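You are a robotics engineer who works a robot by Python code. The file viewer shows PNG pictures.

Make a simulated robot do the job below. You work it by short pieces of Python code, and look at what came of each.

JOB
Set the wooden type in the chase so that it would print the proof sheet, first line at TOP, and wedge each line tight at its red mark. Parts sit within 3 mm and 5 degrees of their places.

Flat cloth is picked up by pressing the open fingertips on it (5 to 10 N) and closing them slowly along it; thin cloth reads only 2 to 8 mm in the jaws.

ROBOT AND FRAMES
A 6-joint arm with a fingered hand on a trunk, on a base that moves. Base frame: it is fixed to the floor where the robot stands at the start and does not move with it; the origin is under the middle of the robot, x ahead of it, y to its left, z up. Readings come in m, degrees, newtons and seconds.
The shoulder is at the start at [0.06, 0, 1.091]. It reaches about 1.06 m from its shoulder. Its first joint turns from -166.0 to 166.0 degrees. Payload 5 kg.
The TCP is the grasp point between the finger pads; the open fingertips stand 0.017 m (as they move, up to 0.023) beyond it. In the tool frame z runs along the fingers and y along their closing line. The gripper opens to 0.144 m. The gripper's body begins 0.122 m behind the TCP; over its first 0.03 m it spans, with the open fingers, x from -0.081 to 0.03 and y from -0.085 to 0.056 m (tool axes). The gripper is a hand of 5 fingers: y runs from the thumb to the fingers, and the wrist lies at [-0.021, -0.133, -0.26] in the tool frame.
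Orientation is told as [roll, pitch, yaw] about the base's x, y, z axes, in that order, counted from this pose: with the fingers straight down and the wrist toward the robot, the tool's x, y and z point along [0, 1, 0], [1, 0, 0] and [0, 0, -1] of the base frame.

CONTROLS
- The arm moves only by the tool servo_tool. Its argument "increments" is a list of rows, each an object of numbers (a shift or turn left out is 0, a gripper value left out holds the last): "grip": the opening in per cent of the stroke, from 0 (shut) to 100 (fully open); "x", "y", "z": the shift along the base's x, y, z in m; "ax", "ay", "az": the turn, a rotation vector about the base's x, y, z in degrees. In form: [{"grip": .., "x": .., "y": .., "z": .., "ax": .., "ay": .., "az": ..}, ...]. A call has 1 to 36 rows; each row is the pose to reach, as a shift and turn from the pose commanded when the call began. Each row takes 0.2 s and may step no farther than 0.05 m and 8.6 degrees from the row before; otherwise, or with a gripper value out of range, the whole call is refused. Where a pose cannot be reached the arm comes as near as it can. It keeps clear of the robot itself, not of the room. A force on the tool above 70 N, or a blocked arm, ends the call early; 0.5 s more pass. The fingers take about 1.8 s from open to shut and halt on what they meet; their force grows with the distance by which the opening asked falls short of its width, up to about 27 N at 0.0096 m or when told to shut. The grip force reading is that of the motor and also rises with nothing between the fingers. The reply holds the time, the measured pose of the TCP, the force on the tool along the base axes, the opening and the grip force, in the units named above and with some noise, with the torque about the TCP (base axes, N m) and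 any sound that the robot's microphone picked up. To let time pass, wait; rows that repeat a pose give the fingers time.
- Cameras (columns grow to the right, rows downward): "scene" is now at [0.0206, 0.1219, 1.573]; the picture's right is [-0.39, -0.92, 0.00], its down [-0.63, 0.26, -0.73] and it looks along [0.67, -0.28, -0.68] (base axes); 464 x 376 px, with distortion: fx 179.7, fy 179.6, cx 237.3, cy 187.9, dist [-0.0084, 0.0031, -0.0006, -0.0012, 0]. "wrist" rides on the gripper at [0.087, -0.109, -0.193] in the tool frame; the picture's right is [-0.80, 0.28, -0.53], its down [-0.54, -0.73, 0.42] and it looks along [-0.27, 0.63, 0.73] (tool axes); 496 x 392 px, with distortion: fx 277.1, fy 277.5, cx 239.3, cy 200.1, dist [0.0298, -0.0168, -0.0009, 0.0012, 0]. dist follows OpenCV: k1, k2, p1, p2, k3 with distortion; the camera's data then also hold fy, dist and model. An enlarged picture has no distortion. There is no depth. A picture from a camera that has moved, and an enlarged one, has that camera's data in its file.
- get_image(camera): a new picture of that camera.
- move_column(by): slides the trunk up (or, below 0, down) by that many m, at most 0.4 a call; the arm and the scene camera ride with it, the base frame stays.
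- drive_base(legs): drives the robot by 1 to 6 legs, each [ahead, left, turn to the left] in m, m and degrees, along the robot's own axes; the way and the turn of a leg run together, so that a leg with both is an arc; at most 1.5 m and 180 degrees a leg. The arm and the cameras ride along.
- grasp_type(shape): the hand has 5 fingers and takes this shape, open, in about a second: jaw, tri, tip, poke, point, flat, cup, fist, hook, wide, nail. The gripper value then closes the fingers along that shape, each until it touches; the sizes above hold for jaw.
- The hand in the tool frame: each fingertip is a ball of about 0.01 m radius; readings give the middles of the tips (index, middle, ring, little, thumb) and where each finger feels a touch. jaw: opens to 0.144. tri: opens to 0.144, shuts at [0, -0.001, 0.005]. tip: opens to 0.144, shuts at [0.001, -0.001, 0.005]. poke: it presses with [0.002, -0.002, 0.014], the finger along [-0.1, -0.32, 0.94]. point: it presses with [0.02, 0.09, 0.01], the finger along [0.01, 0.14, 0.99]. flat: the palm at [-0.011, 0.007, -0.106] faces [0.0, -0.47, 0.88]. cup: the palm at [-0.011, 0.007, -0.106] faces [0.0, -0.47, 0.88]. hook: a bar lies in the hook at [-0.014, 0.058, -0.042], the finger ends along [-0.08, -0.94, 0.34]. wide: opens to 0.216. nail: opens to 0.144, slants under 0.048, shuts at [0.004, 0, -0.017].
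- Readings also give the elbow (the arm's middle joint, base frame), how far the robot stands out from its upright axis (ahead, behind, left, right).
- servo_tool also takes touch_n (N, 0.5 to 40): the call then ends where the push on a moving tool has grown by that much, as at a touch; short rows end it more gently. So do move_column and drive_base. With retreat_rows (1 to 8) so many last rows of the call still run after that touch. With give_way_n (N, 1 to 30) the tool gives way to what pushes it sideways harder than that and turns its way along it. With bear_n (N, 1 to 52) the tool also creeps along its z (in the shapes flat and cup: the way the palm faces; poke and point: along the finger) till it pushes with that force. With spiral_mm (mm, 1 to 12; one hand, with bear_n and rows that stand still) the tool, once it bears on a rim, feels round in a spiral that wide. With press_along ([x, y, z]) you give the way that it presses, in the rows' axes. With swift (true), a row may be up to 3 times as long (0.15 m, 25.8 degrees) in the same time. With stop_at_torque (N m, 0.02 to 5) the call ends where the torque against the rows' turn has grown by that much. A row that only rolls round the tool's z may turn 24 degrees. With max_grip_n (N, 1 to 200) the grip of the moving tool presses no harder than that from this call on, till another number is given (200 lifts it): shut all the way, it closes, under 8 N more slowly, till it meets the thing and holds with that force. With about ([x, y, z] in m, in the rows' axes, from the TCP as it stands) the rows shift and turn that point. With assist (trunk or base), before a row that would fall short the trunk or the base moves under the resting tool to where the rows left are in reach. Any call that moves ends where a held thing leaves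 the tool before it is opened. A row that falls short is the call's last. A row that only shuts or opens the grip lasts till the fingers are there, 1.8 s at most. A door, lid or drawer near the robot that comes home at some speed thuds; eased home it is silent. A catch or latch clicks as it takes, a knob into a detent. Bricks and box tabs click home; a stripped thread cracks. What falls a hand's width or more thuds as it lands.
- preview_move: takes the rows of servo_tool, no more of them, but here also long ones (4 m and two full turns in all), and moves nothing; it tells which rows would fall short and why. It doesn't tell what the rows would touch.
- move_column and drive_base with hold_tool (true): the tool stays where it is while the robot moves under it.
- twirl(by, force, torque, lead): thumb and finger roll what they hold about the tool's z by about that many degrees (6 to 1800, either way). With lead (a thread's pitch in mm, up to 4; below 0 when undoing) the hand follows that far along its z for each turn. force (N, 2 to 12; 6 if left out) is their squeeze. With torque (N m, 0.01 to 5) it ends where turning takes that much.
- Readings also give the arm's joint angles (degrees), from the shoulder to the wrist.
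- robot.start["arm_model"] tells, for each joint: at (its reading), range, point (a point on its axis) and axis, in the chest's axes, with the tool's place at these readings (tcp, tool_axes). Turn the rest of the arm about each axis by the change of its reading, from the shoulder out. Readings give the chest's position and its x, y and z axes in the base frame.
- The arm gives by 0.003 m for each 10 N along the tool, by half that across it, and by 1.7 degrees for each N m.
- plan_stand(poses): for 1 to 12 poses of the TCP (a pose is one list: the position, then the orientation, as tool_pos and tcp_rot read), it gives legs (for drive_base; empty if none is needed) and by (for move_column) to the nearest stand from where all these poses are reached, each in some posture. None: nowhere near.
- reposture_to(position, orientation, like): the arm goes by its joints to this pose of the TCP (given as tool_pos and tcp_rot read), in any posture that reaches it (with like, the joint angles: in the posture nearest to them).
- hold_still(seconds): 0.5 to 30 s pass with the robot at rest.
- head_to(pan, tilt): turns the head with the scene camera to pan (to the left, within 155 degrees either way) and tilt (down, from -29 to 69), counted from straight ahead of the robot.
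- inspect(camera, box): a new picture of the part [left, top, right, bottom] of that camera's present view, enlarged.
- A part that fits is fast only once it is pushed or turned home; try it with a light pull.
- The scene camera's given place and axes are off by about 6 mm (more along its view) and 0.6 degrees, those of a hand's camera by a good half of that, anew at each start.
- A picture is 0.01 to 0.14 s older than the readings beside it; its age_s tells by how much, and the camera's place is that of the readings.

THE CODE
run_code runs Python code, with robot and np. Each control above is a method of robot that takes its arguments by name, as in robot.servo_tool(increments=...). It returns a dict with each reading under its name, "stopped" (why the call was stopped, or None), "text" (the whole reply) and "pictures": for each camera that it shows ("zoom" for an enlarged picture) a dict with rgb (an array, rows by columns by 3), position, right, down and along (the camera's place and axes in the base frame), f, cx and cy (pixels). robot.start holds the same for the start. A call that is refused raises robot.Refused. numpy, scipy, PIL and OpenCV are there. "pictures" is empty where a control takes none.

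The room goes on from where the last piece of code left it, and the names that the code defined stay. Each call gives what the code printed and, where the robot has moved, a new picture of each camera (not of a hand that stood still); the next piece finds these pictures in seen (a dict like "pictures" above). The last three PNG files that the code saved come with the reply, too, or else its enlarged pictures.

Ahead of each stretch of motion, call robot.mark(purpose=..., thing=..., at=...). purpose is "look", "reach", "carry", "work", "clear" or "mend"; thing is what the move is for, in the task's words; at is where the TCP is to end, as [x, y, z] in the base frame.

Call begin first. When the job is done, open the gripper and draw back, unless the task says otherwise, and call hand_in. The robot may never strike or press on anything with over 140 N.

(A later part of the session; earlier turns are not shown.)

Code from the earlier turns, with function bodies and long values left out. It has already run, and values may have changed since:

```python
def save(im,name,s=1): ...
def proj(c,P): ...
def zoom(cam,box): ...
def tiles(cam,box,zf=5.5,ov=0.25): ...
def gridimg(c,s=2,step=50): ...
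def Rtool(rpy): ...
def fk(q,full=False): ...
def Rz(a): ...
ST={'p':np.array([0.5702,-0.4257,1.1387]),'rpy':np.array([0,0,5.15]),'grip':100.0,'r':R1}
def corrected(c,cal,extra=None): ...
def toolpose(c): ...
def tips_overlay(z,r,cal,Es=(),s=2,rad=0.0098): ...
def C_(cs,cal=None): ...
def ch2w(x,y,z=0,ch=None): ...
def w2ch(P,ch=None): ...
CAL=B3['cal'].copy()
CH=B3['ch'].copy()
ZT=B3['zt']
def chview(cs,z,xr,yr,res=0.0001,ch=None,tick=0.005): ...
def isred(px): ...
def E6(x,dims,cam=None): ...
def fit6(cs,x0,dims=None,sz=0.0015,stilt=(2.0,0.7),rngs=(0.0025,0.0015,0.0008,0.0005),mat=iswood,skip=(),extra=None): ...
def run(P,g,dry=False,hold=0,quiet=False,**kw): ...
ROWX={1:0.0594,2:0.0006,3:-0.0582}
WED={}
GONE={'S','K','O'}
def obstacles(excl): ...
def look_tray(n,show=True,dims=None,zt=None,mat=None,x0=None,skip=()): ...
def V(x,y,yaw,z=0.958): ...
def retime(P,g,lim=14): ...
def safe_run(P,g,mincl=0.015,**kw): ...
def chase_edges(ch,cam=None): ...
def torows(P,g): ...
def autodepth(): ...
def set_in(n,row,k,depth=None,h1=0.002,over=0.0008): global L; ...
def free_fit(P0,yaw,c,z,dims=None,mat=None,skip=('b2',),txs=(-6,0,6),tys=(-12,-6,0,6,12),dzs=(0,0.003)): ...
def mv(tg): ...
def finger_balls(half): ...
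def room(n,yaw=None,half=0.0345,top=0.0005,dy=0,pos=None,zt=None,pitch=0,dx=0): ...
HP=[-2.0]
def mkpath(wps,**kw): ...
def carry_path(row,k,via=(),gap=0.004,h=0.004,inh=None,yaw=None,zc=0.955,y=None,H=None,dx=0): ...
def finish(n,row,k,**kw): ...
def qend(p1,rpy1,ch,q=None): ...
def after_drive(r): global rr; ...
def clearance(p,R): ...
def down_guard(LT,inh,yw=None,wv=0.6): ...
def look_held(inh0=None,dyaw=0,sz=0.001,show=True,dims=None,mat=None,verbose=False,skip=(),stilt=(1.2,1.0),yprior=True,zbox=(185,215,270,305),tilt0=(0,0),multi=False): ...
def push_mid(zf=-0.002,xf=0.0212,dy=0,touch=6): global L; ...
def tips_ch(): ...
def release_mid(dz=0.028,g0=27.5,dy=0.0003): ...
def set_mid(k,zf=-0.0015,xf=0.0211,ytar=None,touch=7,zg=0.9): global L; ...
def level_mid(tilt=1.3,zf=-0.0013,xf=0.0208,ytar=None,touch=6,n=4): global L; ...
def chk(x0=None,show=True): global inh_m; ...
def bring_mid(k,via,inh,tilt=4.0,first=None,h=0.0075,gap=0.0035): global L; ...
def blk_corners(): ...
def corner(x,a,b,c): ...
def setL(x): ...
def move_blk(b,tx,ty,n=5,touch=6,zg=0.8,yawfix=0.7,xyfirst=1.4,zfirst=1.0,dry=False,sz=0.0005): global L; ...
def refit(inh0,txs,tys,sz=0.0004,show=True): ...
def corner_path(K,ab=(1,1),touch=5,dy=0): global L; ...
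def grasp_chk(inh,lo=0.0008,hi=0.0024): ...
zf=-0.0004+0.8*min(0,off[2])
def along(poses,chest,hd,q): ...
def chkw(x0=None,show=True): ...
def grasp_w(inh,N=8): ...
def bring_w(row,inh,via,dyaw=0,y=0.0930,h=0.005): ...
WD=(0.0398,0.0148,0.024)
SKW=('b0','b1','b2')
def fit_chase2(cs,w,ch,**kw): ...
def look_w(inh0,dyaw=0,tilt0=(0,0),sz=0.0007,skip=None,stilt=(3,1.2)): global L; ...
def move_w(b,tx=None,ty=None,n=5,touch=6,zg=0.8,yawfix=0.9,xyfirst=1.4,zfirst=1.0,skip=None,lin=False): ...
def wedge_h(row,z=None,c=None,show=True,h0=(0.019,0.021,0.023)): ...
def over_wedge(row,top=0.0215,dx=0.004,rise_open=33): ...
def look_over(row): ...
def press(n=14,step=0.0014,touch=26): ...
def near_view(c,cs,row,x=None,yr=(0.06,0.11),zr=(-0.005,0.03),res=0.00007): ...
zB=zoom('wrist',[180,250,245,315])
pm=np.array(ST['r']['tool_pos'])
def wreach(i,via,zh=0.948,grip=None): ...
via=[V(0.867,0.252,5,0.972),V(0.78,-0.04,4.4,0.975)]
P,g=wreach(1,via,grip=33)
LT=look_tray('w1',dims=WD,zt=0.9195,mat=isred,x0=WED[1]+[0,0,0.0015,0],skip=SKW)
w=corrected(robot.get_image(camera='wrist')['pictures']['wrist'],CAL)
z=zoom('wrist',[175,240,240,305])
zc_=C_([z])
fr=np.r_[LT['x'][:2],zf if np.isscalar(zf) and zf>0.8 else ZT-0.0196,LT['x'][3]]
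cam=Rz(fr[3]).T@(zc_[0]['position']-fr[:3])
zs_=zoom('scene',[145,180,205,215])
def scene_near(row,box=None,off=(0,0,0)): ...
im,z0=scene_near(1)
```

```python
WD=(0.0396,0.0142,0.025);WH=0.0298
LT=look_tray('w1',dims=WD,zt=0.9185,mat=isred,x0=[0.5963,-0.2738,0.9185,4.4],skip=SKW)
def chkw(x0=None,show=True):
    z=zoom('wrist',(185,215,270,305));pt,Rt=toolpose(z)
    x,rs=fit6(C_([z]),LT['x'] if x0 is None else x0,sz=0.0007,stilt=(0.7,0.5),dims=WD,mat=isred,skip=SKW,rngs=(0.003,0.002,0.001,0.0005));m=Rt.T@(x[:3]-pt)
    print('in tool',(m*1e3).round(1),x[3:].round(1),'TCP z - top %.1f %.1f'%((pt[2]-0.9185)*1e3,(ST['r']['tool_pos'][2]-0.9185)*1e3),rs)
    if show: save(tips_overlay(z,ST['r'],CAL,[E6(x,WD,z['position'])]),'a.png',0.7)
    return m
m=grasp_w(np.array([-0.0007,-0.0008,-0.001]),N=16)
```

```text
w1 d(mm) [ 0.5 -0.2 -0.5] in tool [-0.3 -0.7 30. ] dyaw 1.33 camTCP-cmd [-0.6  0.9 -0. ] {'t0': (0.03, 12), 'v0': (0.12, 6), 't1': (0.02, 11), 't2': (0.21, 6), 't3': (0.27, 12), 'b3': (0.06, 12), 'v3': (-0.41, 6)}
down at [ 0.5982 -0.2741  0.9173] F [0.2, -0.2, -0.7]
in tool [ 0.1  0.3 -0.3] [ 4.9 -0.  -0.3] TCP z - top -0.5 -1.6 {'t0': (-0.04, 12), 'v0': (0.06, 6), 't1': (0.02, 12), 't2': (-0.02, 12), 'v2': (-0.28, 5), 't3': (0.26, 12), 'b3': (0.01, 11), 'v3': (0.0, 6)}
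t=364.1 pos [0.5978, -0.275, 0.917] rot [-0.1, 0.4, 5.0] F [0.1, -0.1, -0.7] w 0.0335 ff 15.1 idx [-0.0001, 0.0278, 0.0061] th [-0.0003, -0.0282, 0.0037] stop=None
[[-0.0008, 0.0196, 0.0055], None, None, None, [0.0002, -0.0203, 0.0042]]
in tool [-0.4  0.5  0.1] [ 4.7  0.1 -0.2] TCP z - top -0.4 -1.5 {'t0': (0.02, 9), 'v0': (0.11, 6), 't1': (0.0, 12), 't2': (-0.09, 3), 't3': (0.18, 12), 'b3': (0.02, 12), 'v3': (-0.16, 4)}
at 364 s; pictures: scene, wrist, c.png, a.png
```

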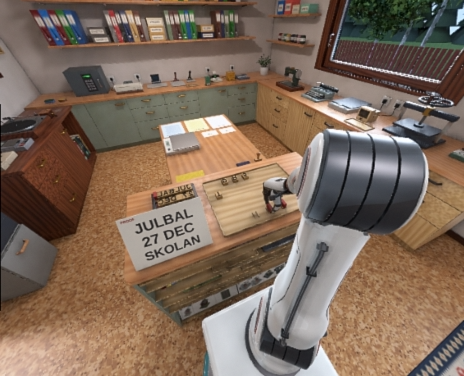

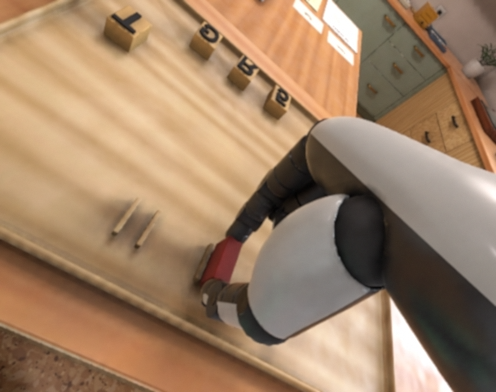

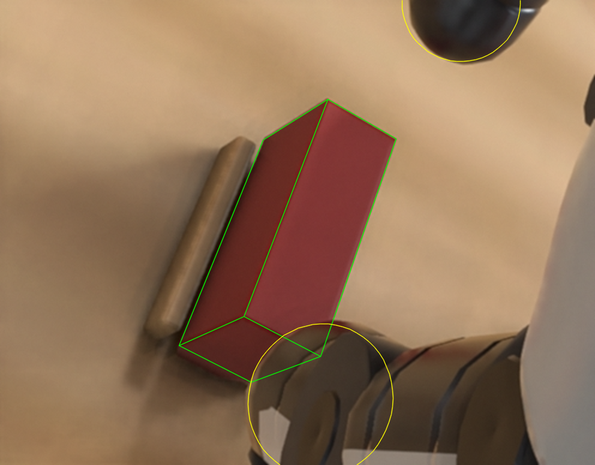

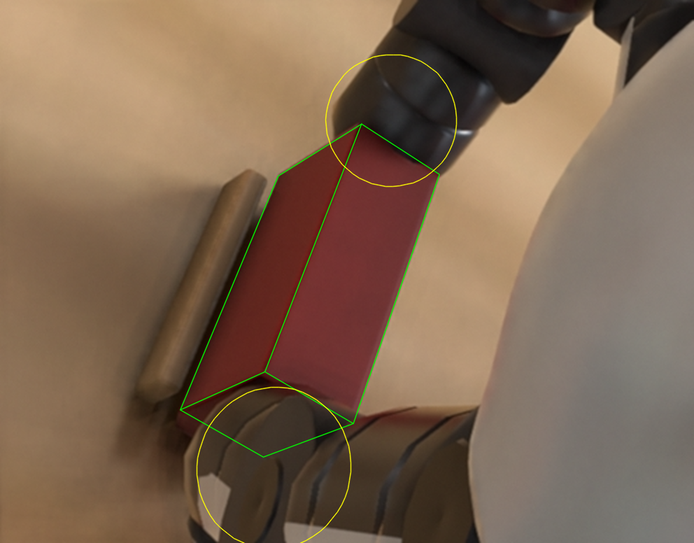

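```python
GONE.add('w1');MSK='02'
ROWX_W={1:0.0594,2:0.0006,3:-0.0582}
L=bring_w(3,np.array([0.0003,-0.0004,-0.0014]),[V(0.77,-0.04,4.4,0.975)],dyaw=-0.3,y=0.0922,h=0.0045)
w=corrected(robot.get_image(camera='wrist')['pictures']['wrist'],CAL);uv=proj(w,ch2w(0.04,0.085,0.01));print(uv)
zz=zoom('wrist',[uv[0]-35,uv[1]-28,uv[0]+35,uv[1]+28]);save(near_view(L['c'],C_([zz]),1,x=0.0392),'b.png');print(w2ch(C_([zz])[0]['position'],L['c'])*1e3)
```

```text
rows 18 clear 0.029 ik 0.0000 maxstep 12 end [-27.  25.   0. 100. -46.  30.  50.]
t=369.0 pos [0.7482, 0.2416, 0.9282] rot [0.0, 0.2, 4.8] F [-0.2, -1.1, -0.7] w 0.0343 ff 15.6 idx [-0.0001, 0.0278, 0.0061] th [-0.0003, -0.0282, 0.0037] stop=None
chase d [-0.5  0.6  0.1] -0.02 n 17 maxres 0.39 | tool [ 0.4 -0.3 -1.4] ym -0.9 tilt [0.4 0.1] yaw in hand -0.26
  bottom [-57.43  89.73   7.37] far [-37.6   7.3] near [-77.2   7.4] yaw 0.03 q 57 {}
  top [-57.4  89.5  32.4] foot [-57.4  89.8   2.6]
[249.9235 190.7899]
[-162.7541  170.915   224.2074]
at 369 s; pictures: scene, wrist, a.png, b.png
```

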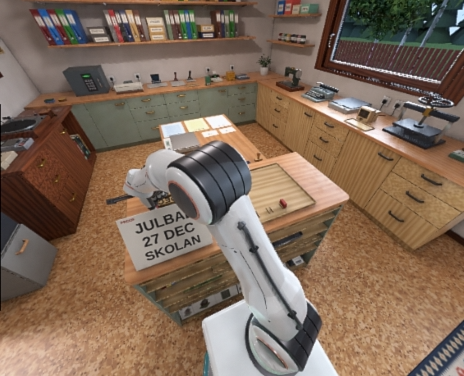

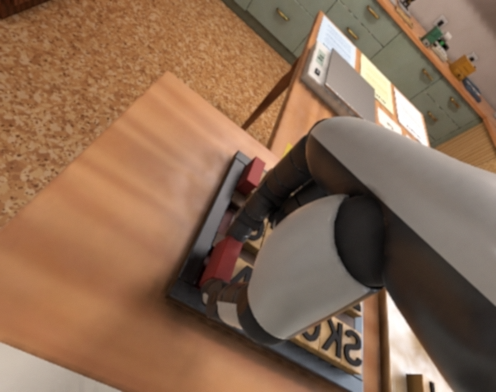

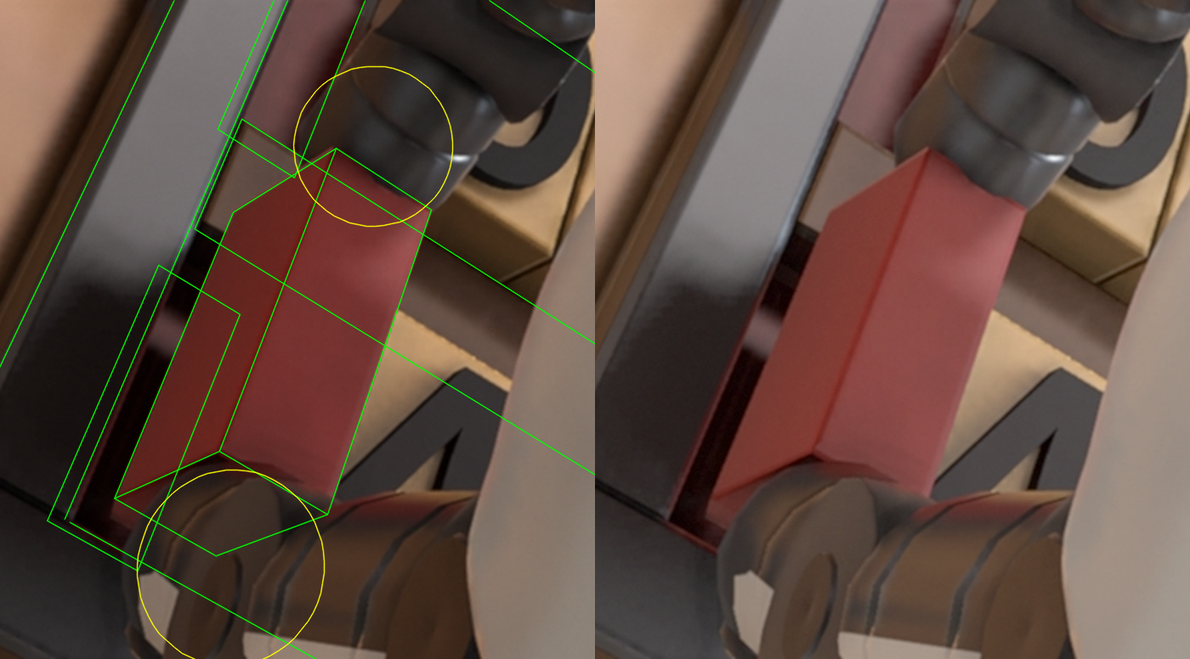

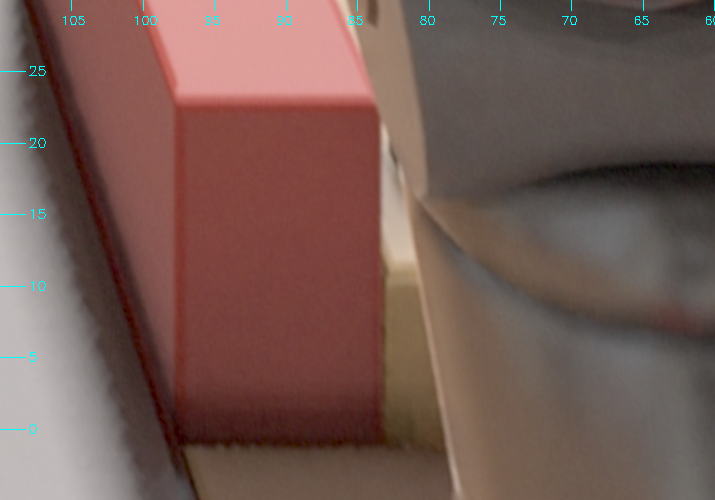

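```python
R=Rz(CH[3]);p=ST['p'].copy();o=list(ST['rpy']);off=np.array(ST['r']['tool_pos'])-p;print(off*1e3)
dz0=0.7*min(0,off[2])
K=[(-0.0006,0.0003,-0.0005),(-0.0010,0.0005,-0.0014+dz0*0.5),(-0.0010,0.0005,-0.0026+dz0),(-0.0010,0.0005,-0.004+dz0),(-0.0010,0.0005,-0.0058+dz0),(-0.0010,0.0005,-0.0075+dz0)]
r=run(np.array([np.r_[p+R@np.array(k),o] for k in K]),np.full(len(K),ST['grip']),touch_n=4);print(r.get('touch'),(np.array(r['tool_pos'])-ST['p'])*1e3)
L=look_w(L['inh'],L['dyaw'],tilt0=tuple(L['x'][4:]))
```

```text
[ 1.3739 -3.7458 -1.1895]
t=370.8 pos [0.7464, 0.2446, 0.9216] rot [0.0, 0.2, 4.8] F [-0.1, 0.0, -0.4] w 0.0343 ff 15.7 idx [-0.0001, 0.0278, 0.0061] th [-0.0003, -0.0282, 0.0037] stop=None
[[0.0, 0.0201, 0.0067], None, None, None, [-0.0006, -0.0198, 0.0033]] [ 0.6093 -1.1676  0.5432]
chase d [-1.1 -0.9  0.2] -0.02 n 11 maxres 0.23 | tool [ 0.3 -0.2 -1.4] ym -0.9 tilt [-0.1  0.3] yaw in hand -0.28
  bottom [-59.27  92.77   1.69] far [-39.5   1.6] near [-79.1   1.8] yaw -0.01 q 57 {}
  top [-59.1  92.8  26.7] foot [-59.3  92.8  -3.1]
at 371 s; pictures: scene, wrist, a.png
```

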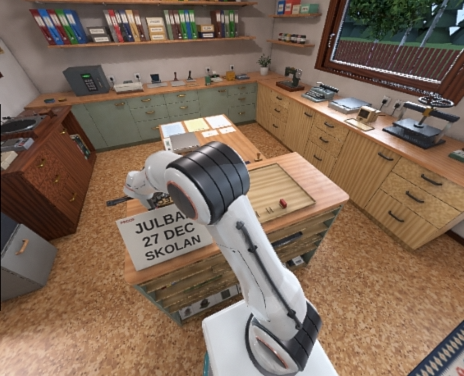

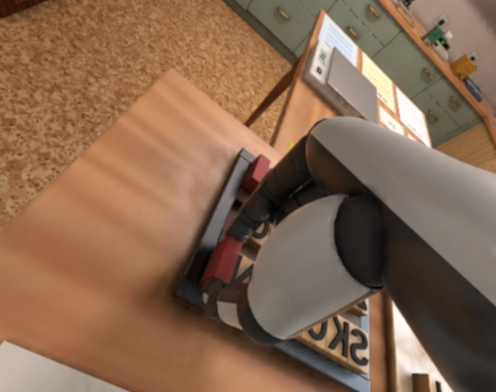

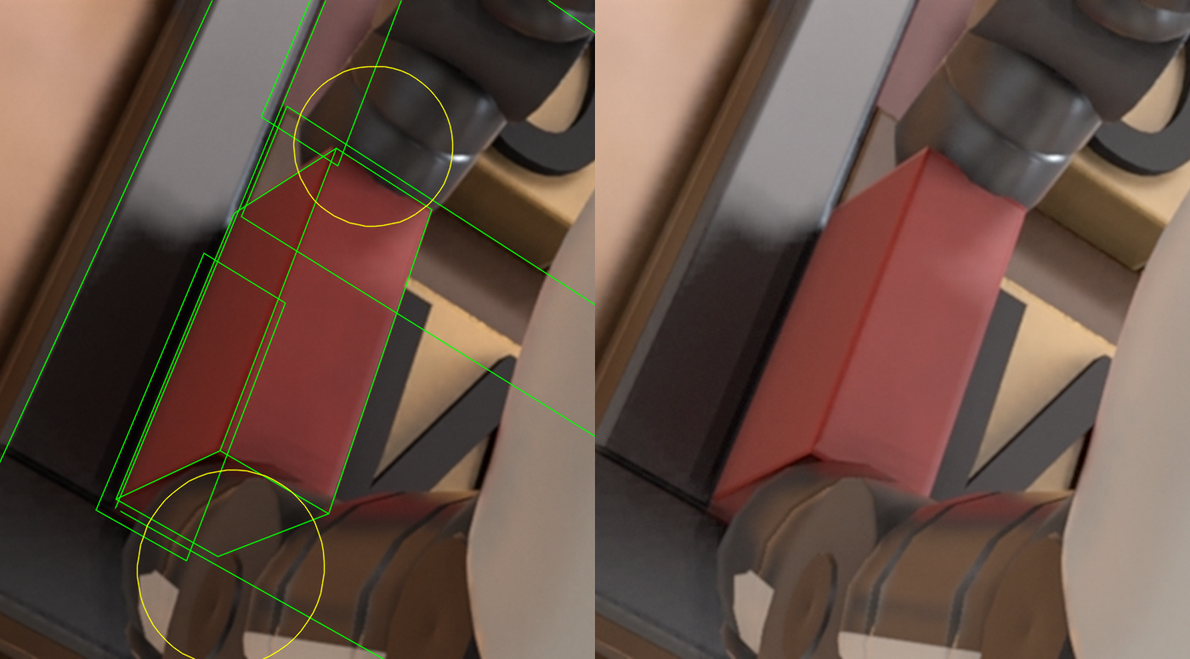

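```python
robot.mark(purpose='work',thing='wedge',at=(ST['p']-[0,0,0.0065]).round(4).tolist())
p=ST['p'].copy();o=list(ST['rpy'])
K=[(0.0003,-0.001,-0.0005),(0.0005,-0.0016,-0.0016),(0.0005,-0.0017,-0.003),(0.0005,-0.0017,-0.0044),(0.0005,-0.0017,-0.0056),(0.0005,-0.0017,-0.0067),(0.0005,-0.0017,-0.0077),(0.0005,-0.0017,-0.0087)]
r=run(np.array([np.r_[p+R@np.array(k),o] for k in K]),np.full(len(K),ST['grip']),touch_n=4);print(r.get('touch'),(np.array(r['tool_pos'])-ST['p'])*1e3,r['text'][:300])
L=look_w(L['inh'],L['dyaw'],tilt0=tuple(L['x'][4:]),skip=('b0','b1','b2','b3'))
```

```text
t=372.6 pos [0.747, 0.2435, 0.9177] rot [0.0, 0.1, 4.8] F [1.4, -1.5, 2.2] w 0.0336 ff 14.6 idx [-0.0001, 0.0278, 0.0061] th [-0.0003, -0.0282, 0.0037] stop=stopped in row 7: the force on the tool changed by as much as was asked; the commanded pose now lies on the row's line, as far along as the tool got
[[0.0006, 0.0203, 0.0061], None, None, None, [-0.0005, -0.0186, 0.0038]] [ 0.5803 -0.611   1.0432] time: 372.6
tool_pos: [0.747, 0.2435, 0.9177]
tcp_rot: [0.0, 0.1, 4.8]
contact_force: [1.4, -1.5, 2.2]
wrist_torque: [-0.04, -0.05, -0.05]
grip_width: 0.0336
finger_force: 14.6
shape: tip
fingertips: [[-0.0001, 0.0278, 0.0061], [-0.0122, -0.0038, -0.0834], [-0.036, -0.0055, -0.0929], [-0.0532, -0.00
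chase d [-2.5 -0.2  0.2] -0.00 n 10 maxres 0.35 | tool [ 0.3  0.1 -1.4] ym -0.9 tilt [0.1 0.3] yaw in hand -0.30
  bottom [-55.15  91.27  -2.78] far [-35.3  -2.9] near [-74.9  -2.7] yaw 0.09 q 45 {}
  top [-55.   91.2  22.2] foot [-55.2  91.3  -7.6]
at 373 s; pictures: scene, wrist, a.png
```

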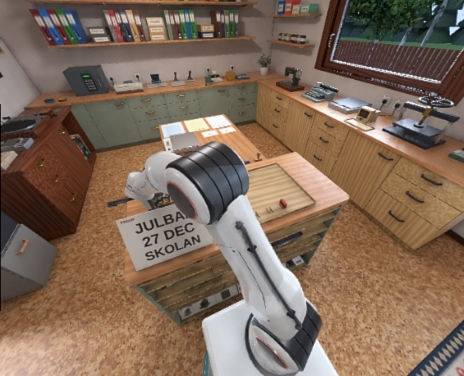

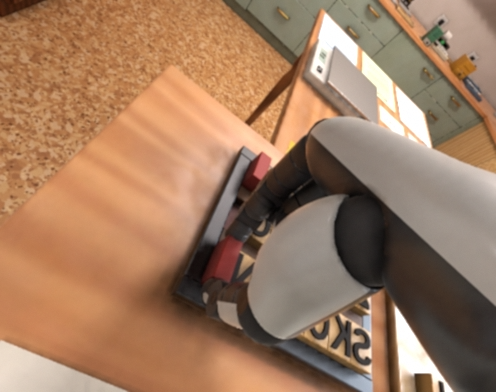

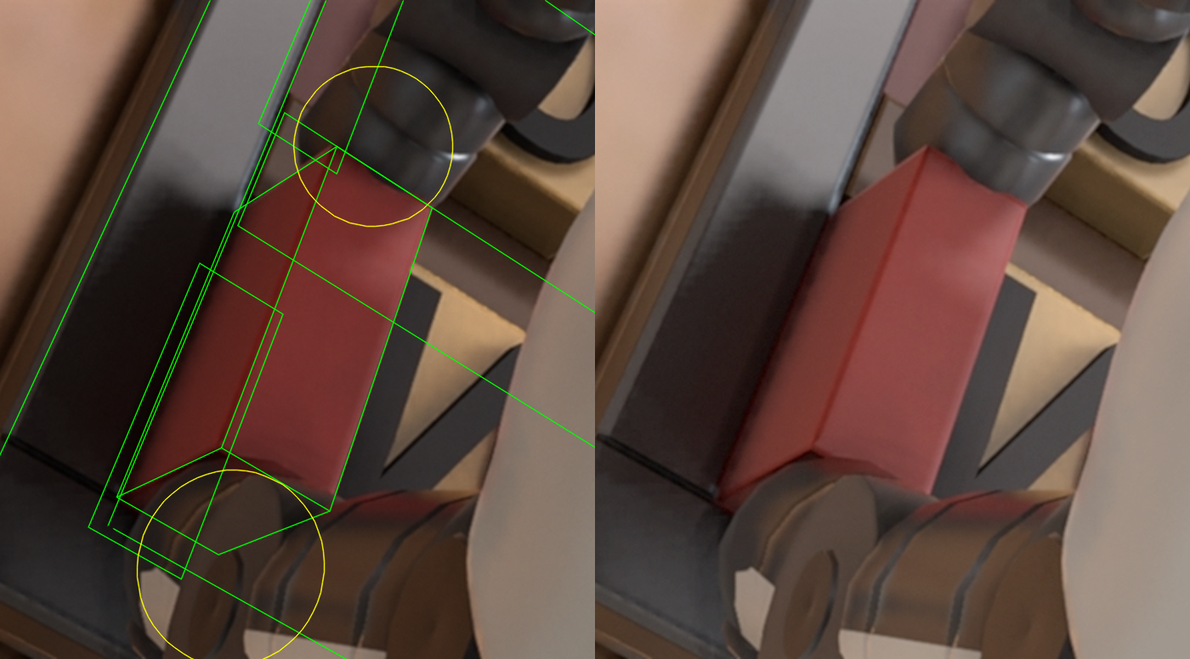

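```python
zA=zoom('wrist',(185,215,270,305));rA=ST['r']
p=ST['p'].copy();o=list(ST['rpy'])
K=[(0.0002,-0.0002,-0.001),(0.0004,-0.0005,-0.0025),(0.0004,-0.0007,-0.004),(0.0004,-0.0008,-0.0052),(0.0004,-0.0008,-0.006),(0.0004,-0.0008,-0.006)]
r=run(np.array([np.r_[p+R@np.array(k),o] for k in K]),np.full(len(K),ST['grip']),touch_n=13,max_grip_n=24);print(r.get('touch'),(np.array(r['tool_pos'])-ST['p'])*1e3,r['text'][:300])
zB=zoom('wrist',(185,215,270,305))
save(np.hstack([(255*(gridimg(z_)[:,120:820]/255.)**0.7) for z_ in (zA,zB)]),'a.png',0.9)
```

```text
t=374.0 pos [0.7482, 0.2446, 0.9146] rot [-0.1, 0.0, 4.7] F [-0.8, -2.5, 8.9] w 0.0336 ff 13.4 idx [0.0009, 0.0269, 0.0053] th [-0.0003, -0.0282, 0.0037] stop=None
[[0.0015, 0.0202, 0.0055], None, None, None, [0.0004, -0.0197, 0.0042]] [1.32   1.256  3.9432] time: 374.0
tool_pos: [0.7482, 0.2446, 0.9146]
tcp_rot: [-0.1, 0.0, 4.7]
contact_force: [-0.8, -2.5, 8.9]
wrist_torque: [-0.03, -0.03, -0.06]
grip_width: 0.0336
finger_force: 13.4
shape: tip
fingertips: [[0.0009, 0.0269, 0.0053], [-0.0122, -0.0038, -0.0834], [-0.036, -0.0055, -0.0929], [-0.0532, -0.
at 374 s; pictures: scene, wrist, a.png
```

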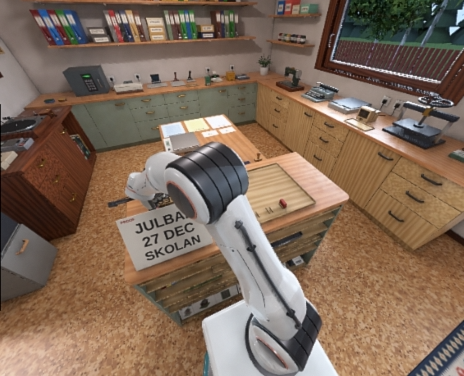

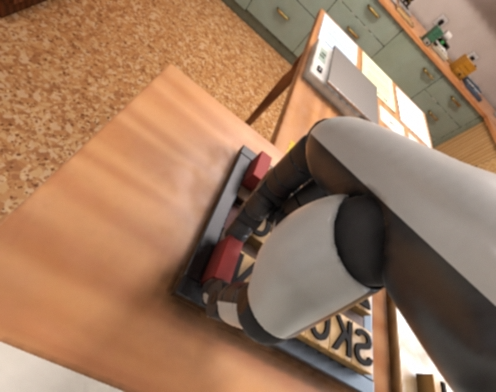

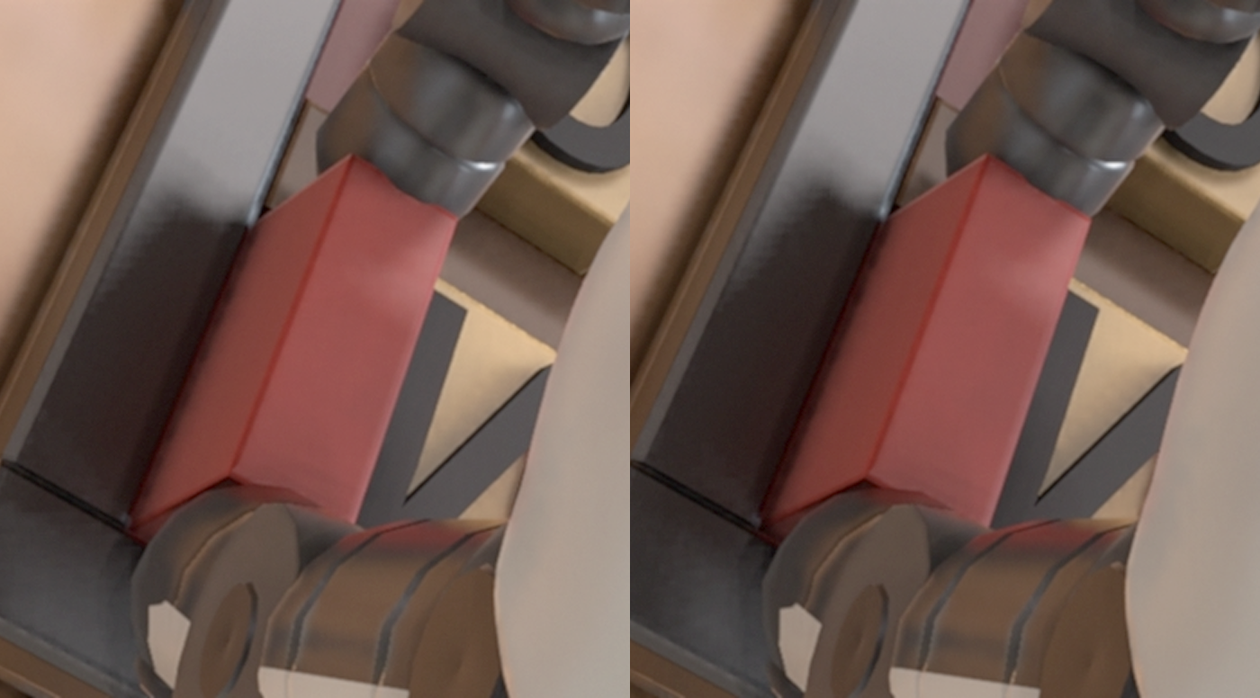

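```python
p=ST['p'].copy();o=list(ST['rpy'])
K=[(0,0,0.003),(0,0,0.006),(0,0,0.008),(0,0,0.0095),(0,0,0.0095),(0,0,0.0095)]
r=run(np.array([np.r_[p+R@np.array(k),o] for k in K]),np.full(len(K),ST['grip']));print(r.get('touch'),(np.array(r['tool_pos'])-ST['p'])*1e3,r.get('mean force'))
zC=zoom('wrist',(185,215,270,305))
save(np.hstack([(255*(gridimg(z_)[:,120:820]/255.)**0.7) for z_ in (zB,zC)]),'a.png',0.9)
```

```text
t=375.3 pos [0.7475, 0.2422, 0.9181] rot [-0.1, 0.2, 4.7] F [3.2, -2.5, -5.6] w 0.0333 ff 13.2 idx [0.0009, 0.0275, 0.0059] th [-0.0003, -0.0282, 0.0037] stop=None
[[0.0005, 0.0209, 0.0063], None, None, None, [0.0006, -0.0188, 0.0038]] [ 0.62   -1.144  -2.0568] [2.14, -2.63, -5.77]
at 375 s; pictures: scene, wrist, a.png
```

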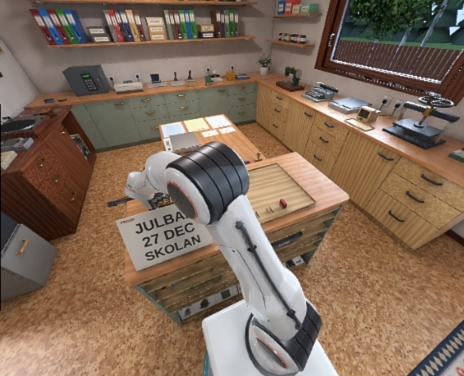

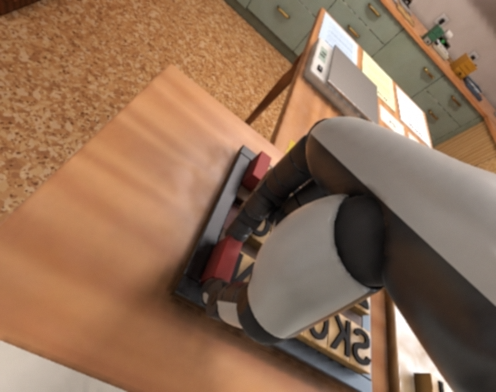

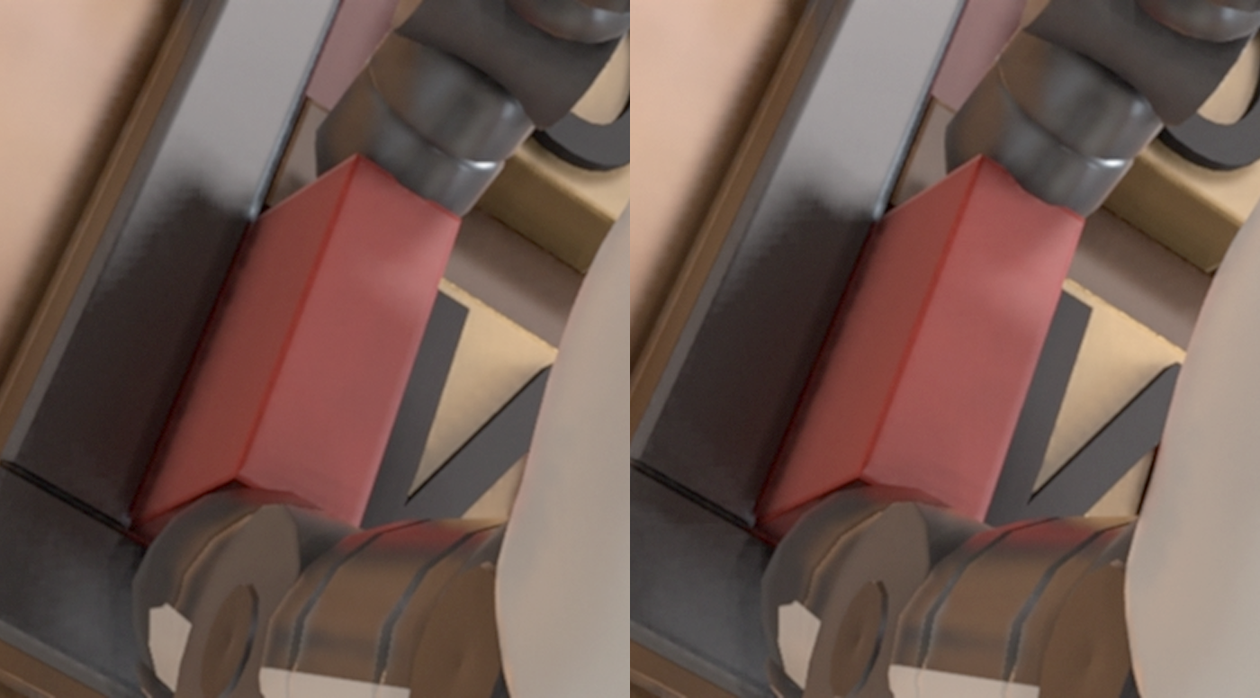

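```python
p=ST['p'].copy();o=list(ST['rpy'])
K=[(0.0005,-0.0008,0),(0.0009,-0.0014,-0.0003),(0.0009,-0.0014,-0.0003),(0.0009,-0.0014,-0.0003)]
r=run(np.array([np.r_[p+R@np.array(k),o] for k in K]),np.full(len(K),ST['grip']));print(r.get('touch'),(np.array(r['tool_pos'])-ST['p'])*1e3,r.get('mean force'),r['wrist_torque'])
zD=zoom('wrist',(185,215,270,305))
save(np.hstack([(255*(gridimg(z_)[:,120:820]/255.)**0.7) for z_ in (zC,zD)]),'a.png',0.9)
```

```text
t=376.6 pos [0.7481, 0.2436, 0.9171] rot [-0.1, 0.2, 4.9] F [0.0, -0.8, -8.1] w 0.0333 ff 13.4 idx [-0.0001, 0.0274, 0.006] th [-0.0003, -0.0282, 0.0037] stop=None
[[-0.0003, 0.0208, 0.0056], None, None, None, [-0.0008, -0.0205, 0.0046]] [ 0.2152  1.5827 -2.7568] [0.13, -0.17, -7.76] [-0.02, -0.01, 0.02]
at 377 s; pictures: scene, wrist, a.png
```

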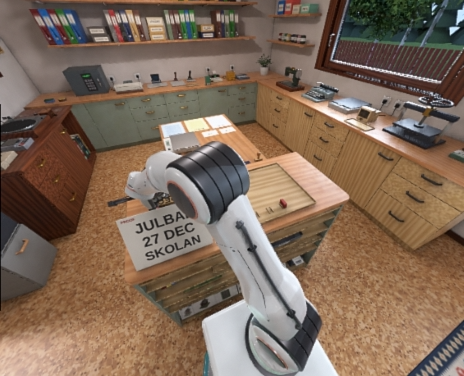

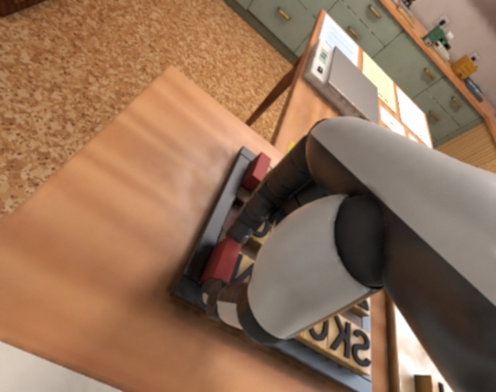

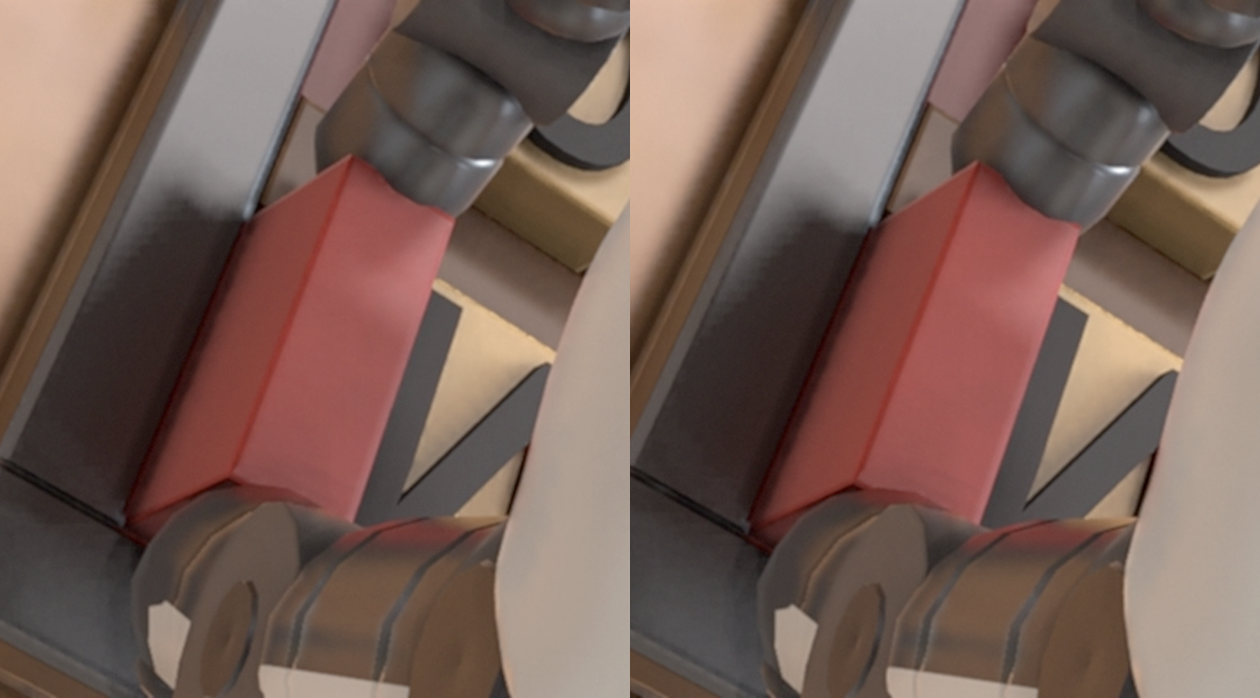

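```python
p=ST['p'].copy();o=list(ST['rpy'])
robot.mark(purpose='clear',thing='wedge',at=(p+[0,0,0.03]).round(4).tolist())
P=np.array([np.r_[p-[0,0,0.003],o],np.r_[p-[0,0,0.0035],o],np.r_[p-[0,0,0.002],o],np.r_[p+[0,0,0.01],o],np.r_[p+[0,0,0.022],o],np.r_[p+[0,0,0.030],o]])
r=run(P,np.array([26,31,32,32,32,32.]))
rr_=ST['r'];chest=np.array(rr_['chest position']);hd=rr_['robot x, y, heading'][2];q=np.array(rr_['joint angles'],float)
for yw in (94.4,-85.6):
    pl=[(ST['p'],4.4),(np.array([0.77,-0.04,0.975]),4.4+(yw-4.4)*0.4),(np.array([*WED[2][:2],0.92]),yw),(np.array([0.77,-0.04,0.975]),yw),(ch2w(0,0.091,0.024),yw)]
    print(yw)
    for o_ in along(pl,chest,hd,q): print('  ',o_)
```

```text
t=378.8 pos [0.7489, 0.2409, 0.9512] rot [-0.1, 0.1, 4.8] F [0.0, 0.8, -0.1] w 0.0454 ff 0.0 idx [0.0004, 0.0338, 0.0063] th [-0.0002, -0.034, 0.0038] stop=None
94.4
   ([13.0, 21.0, 0.0, 100.0, 30.0, 48.0, -89.0], [39.0, 10.0, 0.0, 15.0, 74.0, 37.0, 134.0], np.float64(0.0), 22)
   ([45.0, 39.0, 0.0, 79.0, -10.0, 109.0, -172.0], [33.0, 19.0, 0.0, 21.0, 40.0, 61.0, 83.0], np.float64(0.0217), 50)
   ([14.0, 40.0, 0.0, 70.0, 6.0, 98.0, -142.0], [31.0, 8.0, 0.0, 15.0, 16.0, 10.0, 30.0], np.float64(0.0169), 98)
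   ([-11.0, 54.0, 0.0, 54.0, 16.0, 82.0, -116.0], [24.0, 14.0, 0.0, 16.0, 10.0, 16.0, 26.0], np.float64(0.0), 82)
-85.6
   ([-5.0, 16.0, 0.0, 107.0, -53.0, 42.0, 61.0], [22.0, 8.0, 0.0, 9.0, 10.0, 9.0, 16.0], np.float64(0.0), 32)
   ([24.0, 13.0, 0.0, 120.0, -66.0, 52.0, 91.0], [29.0, 8.0, 0.0, 14.0, 12.0, 10.0, 30.0], np.float64(0.0), 42)
   ([-11.0, 32.0, 0.0, 83.0, -65.0, 92.0, 87.0], [35.0, 19.0, 0.0, 37.0, 4.0, 40.0, 6.0], np.float64(0.0), 53)
   ([-31.0, 84.0, 0.0, 2.0, -94.0, 149.0, 53.0], [20.0, 52.0, 0.0, 81.0, 29.0, 57.0, 36.0], np.float64(0.0097), 92)
at 379 s; pictures: scene, wrist
```

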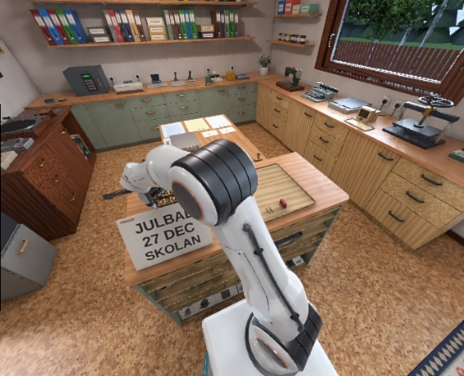

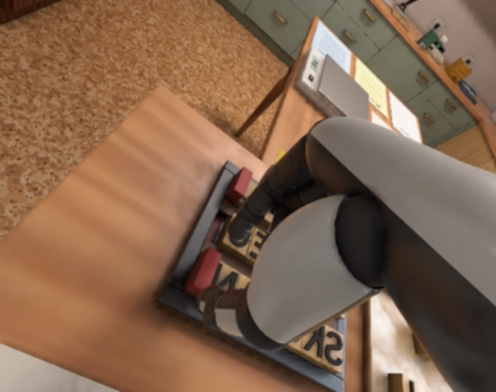

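```python
def elbow_etc(q,chest,hd):
    pc,Rc,pts,axs=fk(q,True);return [(chest+Rz(hd)@p_).round(3).tolist() for p_ in pts[[2,4]]]
for left in (0.10,0.15,0.2):
    dv=Rz(hd)@np.array([0,left,0]);q=np.array(rr_['joint angles'],float)
    pl=[(ST['p'],4.4),(np.array([0.77,-0.04,0.975]),-35),(np.array([*WED[2][:2],0.92]),-85.6),(ch2w(0,0.091,0.075)-dv,-85.6),(ch2w(0,0.091,0.022)-dv,-85.6)]
    o_=along(pl,chest,hd,q);print(left,o_[-2],o_[-1],elbow_etc(np.array(o_[-1][0]),chest+dv,hd))
print(clearance(ch2w(0,0.091,0.022),Rtool([0,0,-85.6])))
HP[0]=0.0
def wreach2(via,pitch=0,grip=16):
    x,y,_,yw=WED[2];x-=0.0015;o=[0,pitch,yw-90]
    return mkpath(list(via)+[(np.array([x,y,0.974]),o),(np.array([x,y,0.948]),o)],blend=0.03,grip=grip,gspan=(0.25,0.7))
via=[V(0.752,0.238,4.6,0.975),V(0.78,0.0,-25,0.978)]
P,g=wreach2(via,pitch=-3,grip=17);P,g=retime(P,g);print(run(P,g,dry=True))
w=corrected(robot.get_image(camera='wrist')['pictures']['wrist'],CAL)
ts=C_(tiles('wrist',[140,150,350,392],zf=4));MSK='02';c,rc=fit_chase2(ts,w,CH);print((c-CH)[:4],rc)
save(chview(ts,0.022,(-0.1,0.1),(0.05,0.12),res=0.00018,ch=c,tick=0.01),'a.png')
```

```text
0.1 ([-24.0, 55.0, 0.0, 45.0, -74.0, 119.0, 76.0], [48.0, 42.0, 0.0, 75.0, 14.0, 67.0, 23.0], np.float64(0.0), 53) ([-24.0, 57.0, 0.0, 49.0, -69.0, 112.0, 83.0], [0.0, 2.0, 0.0, 4.0, 4.0, 7.0, 7.0], np.float64(0.0), 112) [[0.421, 0.181, 1.252], [0.775, 0.378, 1.177]]
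0.15 ([-21.0, 50.0, 0.0, 54.0, -70.0, 111.0, 79.0], [45.0, 37.0, 0.0, 66.0, 10.0, 60.0, 18.0], np.float64(0.0), 53) ([-21.0, 52.0, 0.0, 57.0, -67.0, 105.0, 85.0], [0.0, 2.0, 0.0, 3.0, 3.0, 7.0, 7.0], np.float64(0.0), 105) [[0.41, 0.21, 1.279], [0.771, 0.385, 1.183]]
0.2 ([-17.0, 46.0, 0.0, 60.0, -68.0, 105.0, 80.0], [41.0, 33.0, 0.0, 60.0, 8.0, 54.0, 14.0], np.float64(0.0), 53) ([-17.0, 49.0, 0.0, 63.0, -66.0, 99.0, 86.0], [0.0, 3.0, 0.0, 3.0, 3.0, 6.0, 6.0], np.float64(0.0), 99) [[0.405, 0.236, 1.295], [0.772, 0.384, 1.177]]
0.11772973330109347
rows 18 clear 0.039 ikerr 0.0000 maxstep [4. 2. 0. 3. 3. 2. 5.] end [ 23.  10.   0. 120. -69.  55.  90.] min j6 32.0
every row is in reach
True
[ 0.0003 -0.0015 -0.     -0.0554] {'r0b': (-0.83, 1), 'm1T': (-0.0, 4), 'iL': (-0.01, 20)}
at 379 s; pictures: scene, wrist, a.png
```

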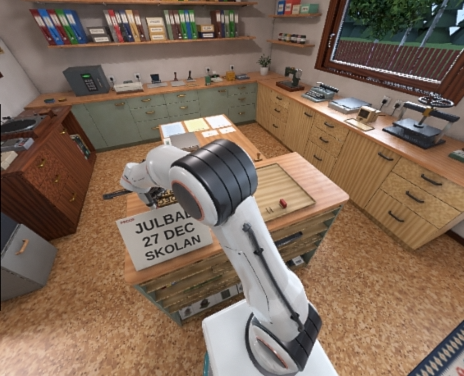

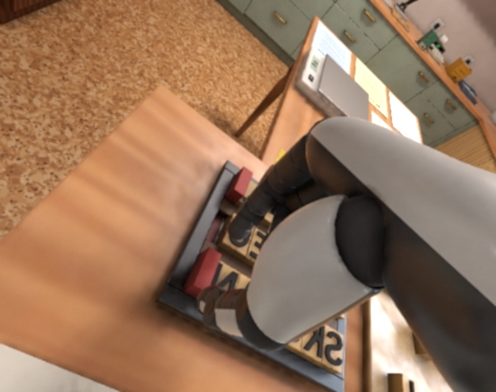

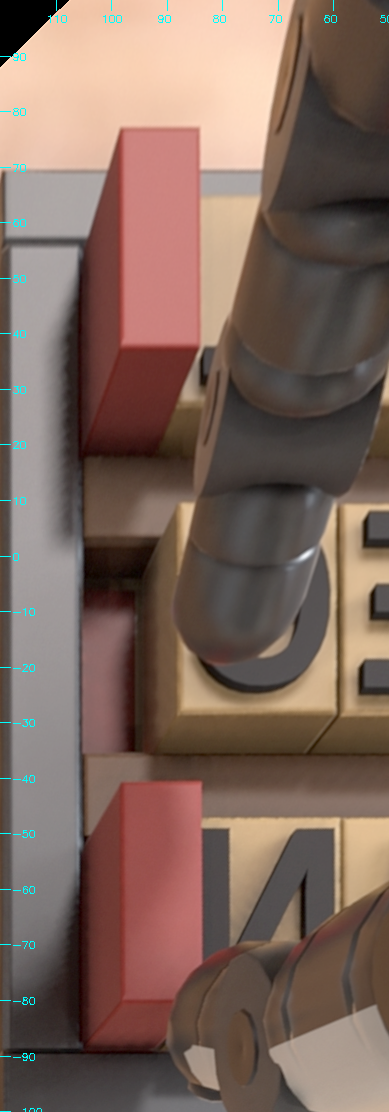

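```python
HP[0]=-3.0
robot.mark(purpose='reach',thing='wedge',at=[0.603,-0.35,0.92])
P,g=wreach2(via,pitch=-3,grip=17);safe_run(P,g)
LT=look_tray('w2',dims=WD,zt=0.919,mat=isred,x0=[0.6028,-0.3497,0.919,4.6],skip=('b0','b1','b2','b3'))
save(LT['z']['rgb'],'b.png',2)
```

```text
rows 18 clear 0.033 ik 0.0000 maxstep 4 end [ 23.  10.   0. 120. -69.  55.  90.]
t=383.6 pos [0.6013, -0.3528, 0.9481] rot [0.0, -2.8, -85.4] F [-0.2, -0.6, -0.1] w 0.0233 ff 0.1 idx [0.0012, 0.0222, 0.0049] th [-0.0004, -0.0227, 0.0043] stop=None
w2 d(mm) [0.9 3.  0.1] in tool [ 2.4 -5.9 28.9] dyaw -0.05 camTCP-cmd [-1.2 -1.7  0.3] {'t0': (0.34, 12), 'v0': (0.1, 6), 't1': (0.0, 10), 'v1': (0.01, 6), 't3': (0.3, 6)}
at 384 s; pictures: scene, wrist, c.png, b.png
```

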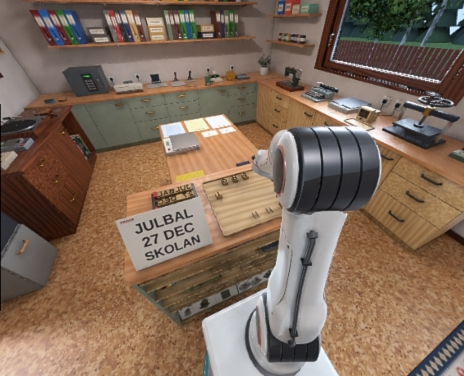

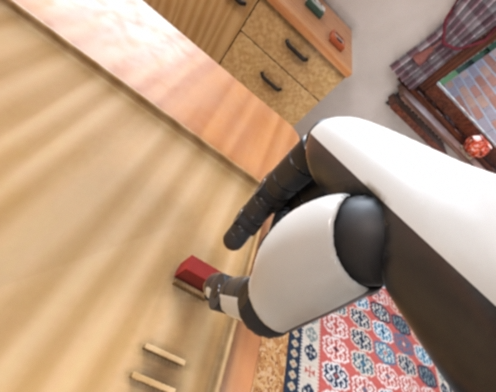

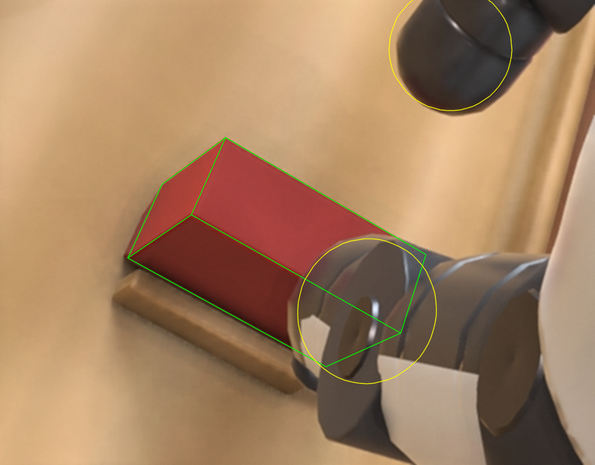

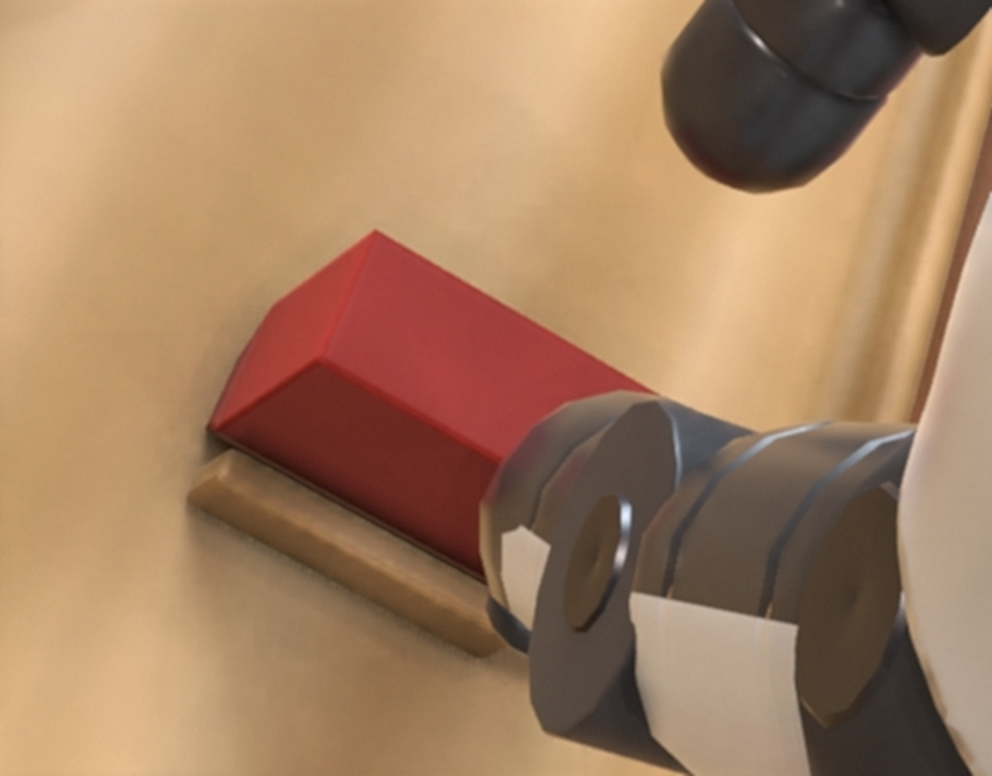

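```python
inh=np.array([0.0,-0.0016,0.0021])
d=LT['x'][:3]-(LT['pt']+LT['Rt']@inh);T=ST['p']+d;T[2]=0.5*T[2]+0.5*(0.9188+inh[2]);yw=ST['rpy'][2]+LT['dy']
P,g=mkpath([(T+[0,0,0.016],yw),(T,yw)],v=0.010,blend=0.004);r=run(P,g)
ZB2=(165,220,265,305)
def chkw2(x0=None,skip=('b0','b1','b2','b3')):
    z=zoom('wrist',ZB2);pt,Rt=toolpose(z)
    x,rs=fit6(C_([z]),LT['x'] if x0 is None else x0,sz=0.0007,stilt=(0.7,0.7),dims=WD,mat=isred,skip=skip,rngs=(0.003,0.002,0.001,0.0005));m=Rt.T@(x[:3]-pt)
    print('in tool',(m*1e3).round(1),x[3:].round(1),'TCP z - top %.1f %.1f'%((pt[2]-0.9188)*1e3,(ST['r']['tool_pos'][2]-0.9188)*1e3),rs)
    save(tips_overlay(z,ST['r'],CAL,[E6(x,WD,z['position'])]),'a.png',0.9)
    return m
m=chkw2()
```

```text
t=384.9 pos [0.6057, -0.3479, 0.9204] rot [-0.1, -2.8, -85.4] F [0.2, -0.4, -0.3] w 0.0233 ff 0.1 idx [0.0012, 0.0222, 0.0049] th [-0.0004, -0.0227, 0.0043] stop=None
in tool [-0.8 -0.6  1.9] [ 4.7 -0.  -0.1] TCP z - top 2.1 1.6 {'t0': (0.04, 11), 'v0': (0.07, 6), 't1': (-0.01, 12), 'v1': (-0.02, 6), 't2': (0.02, 9), 't3': (-0.15, 10)}
at 385 s; pictures: scene, wrist, a.png
```

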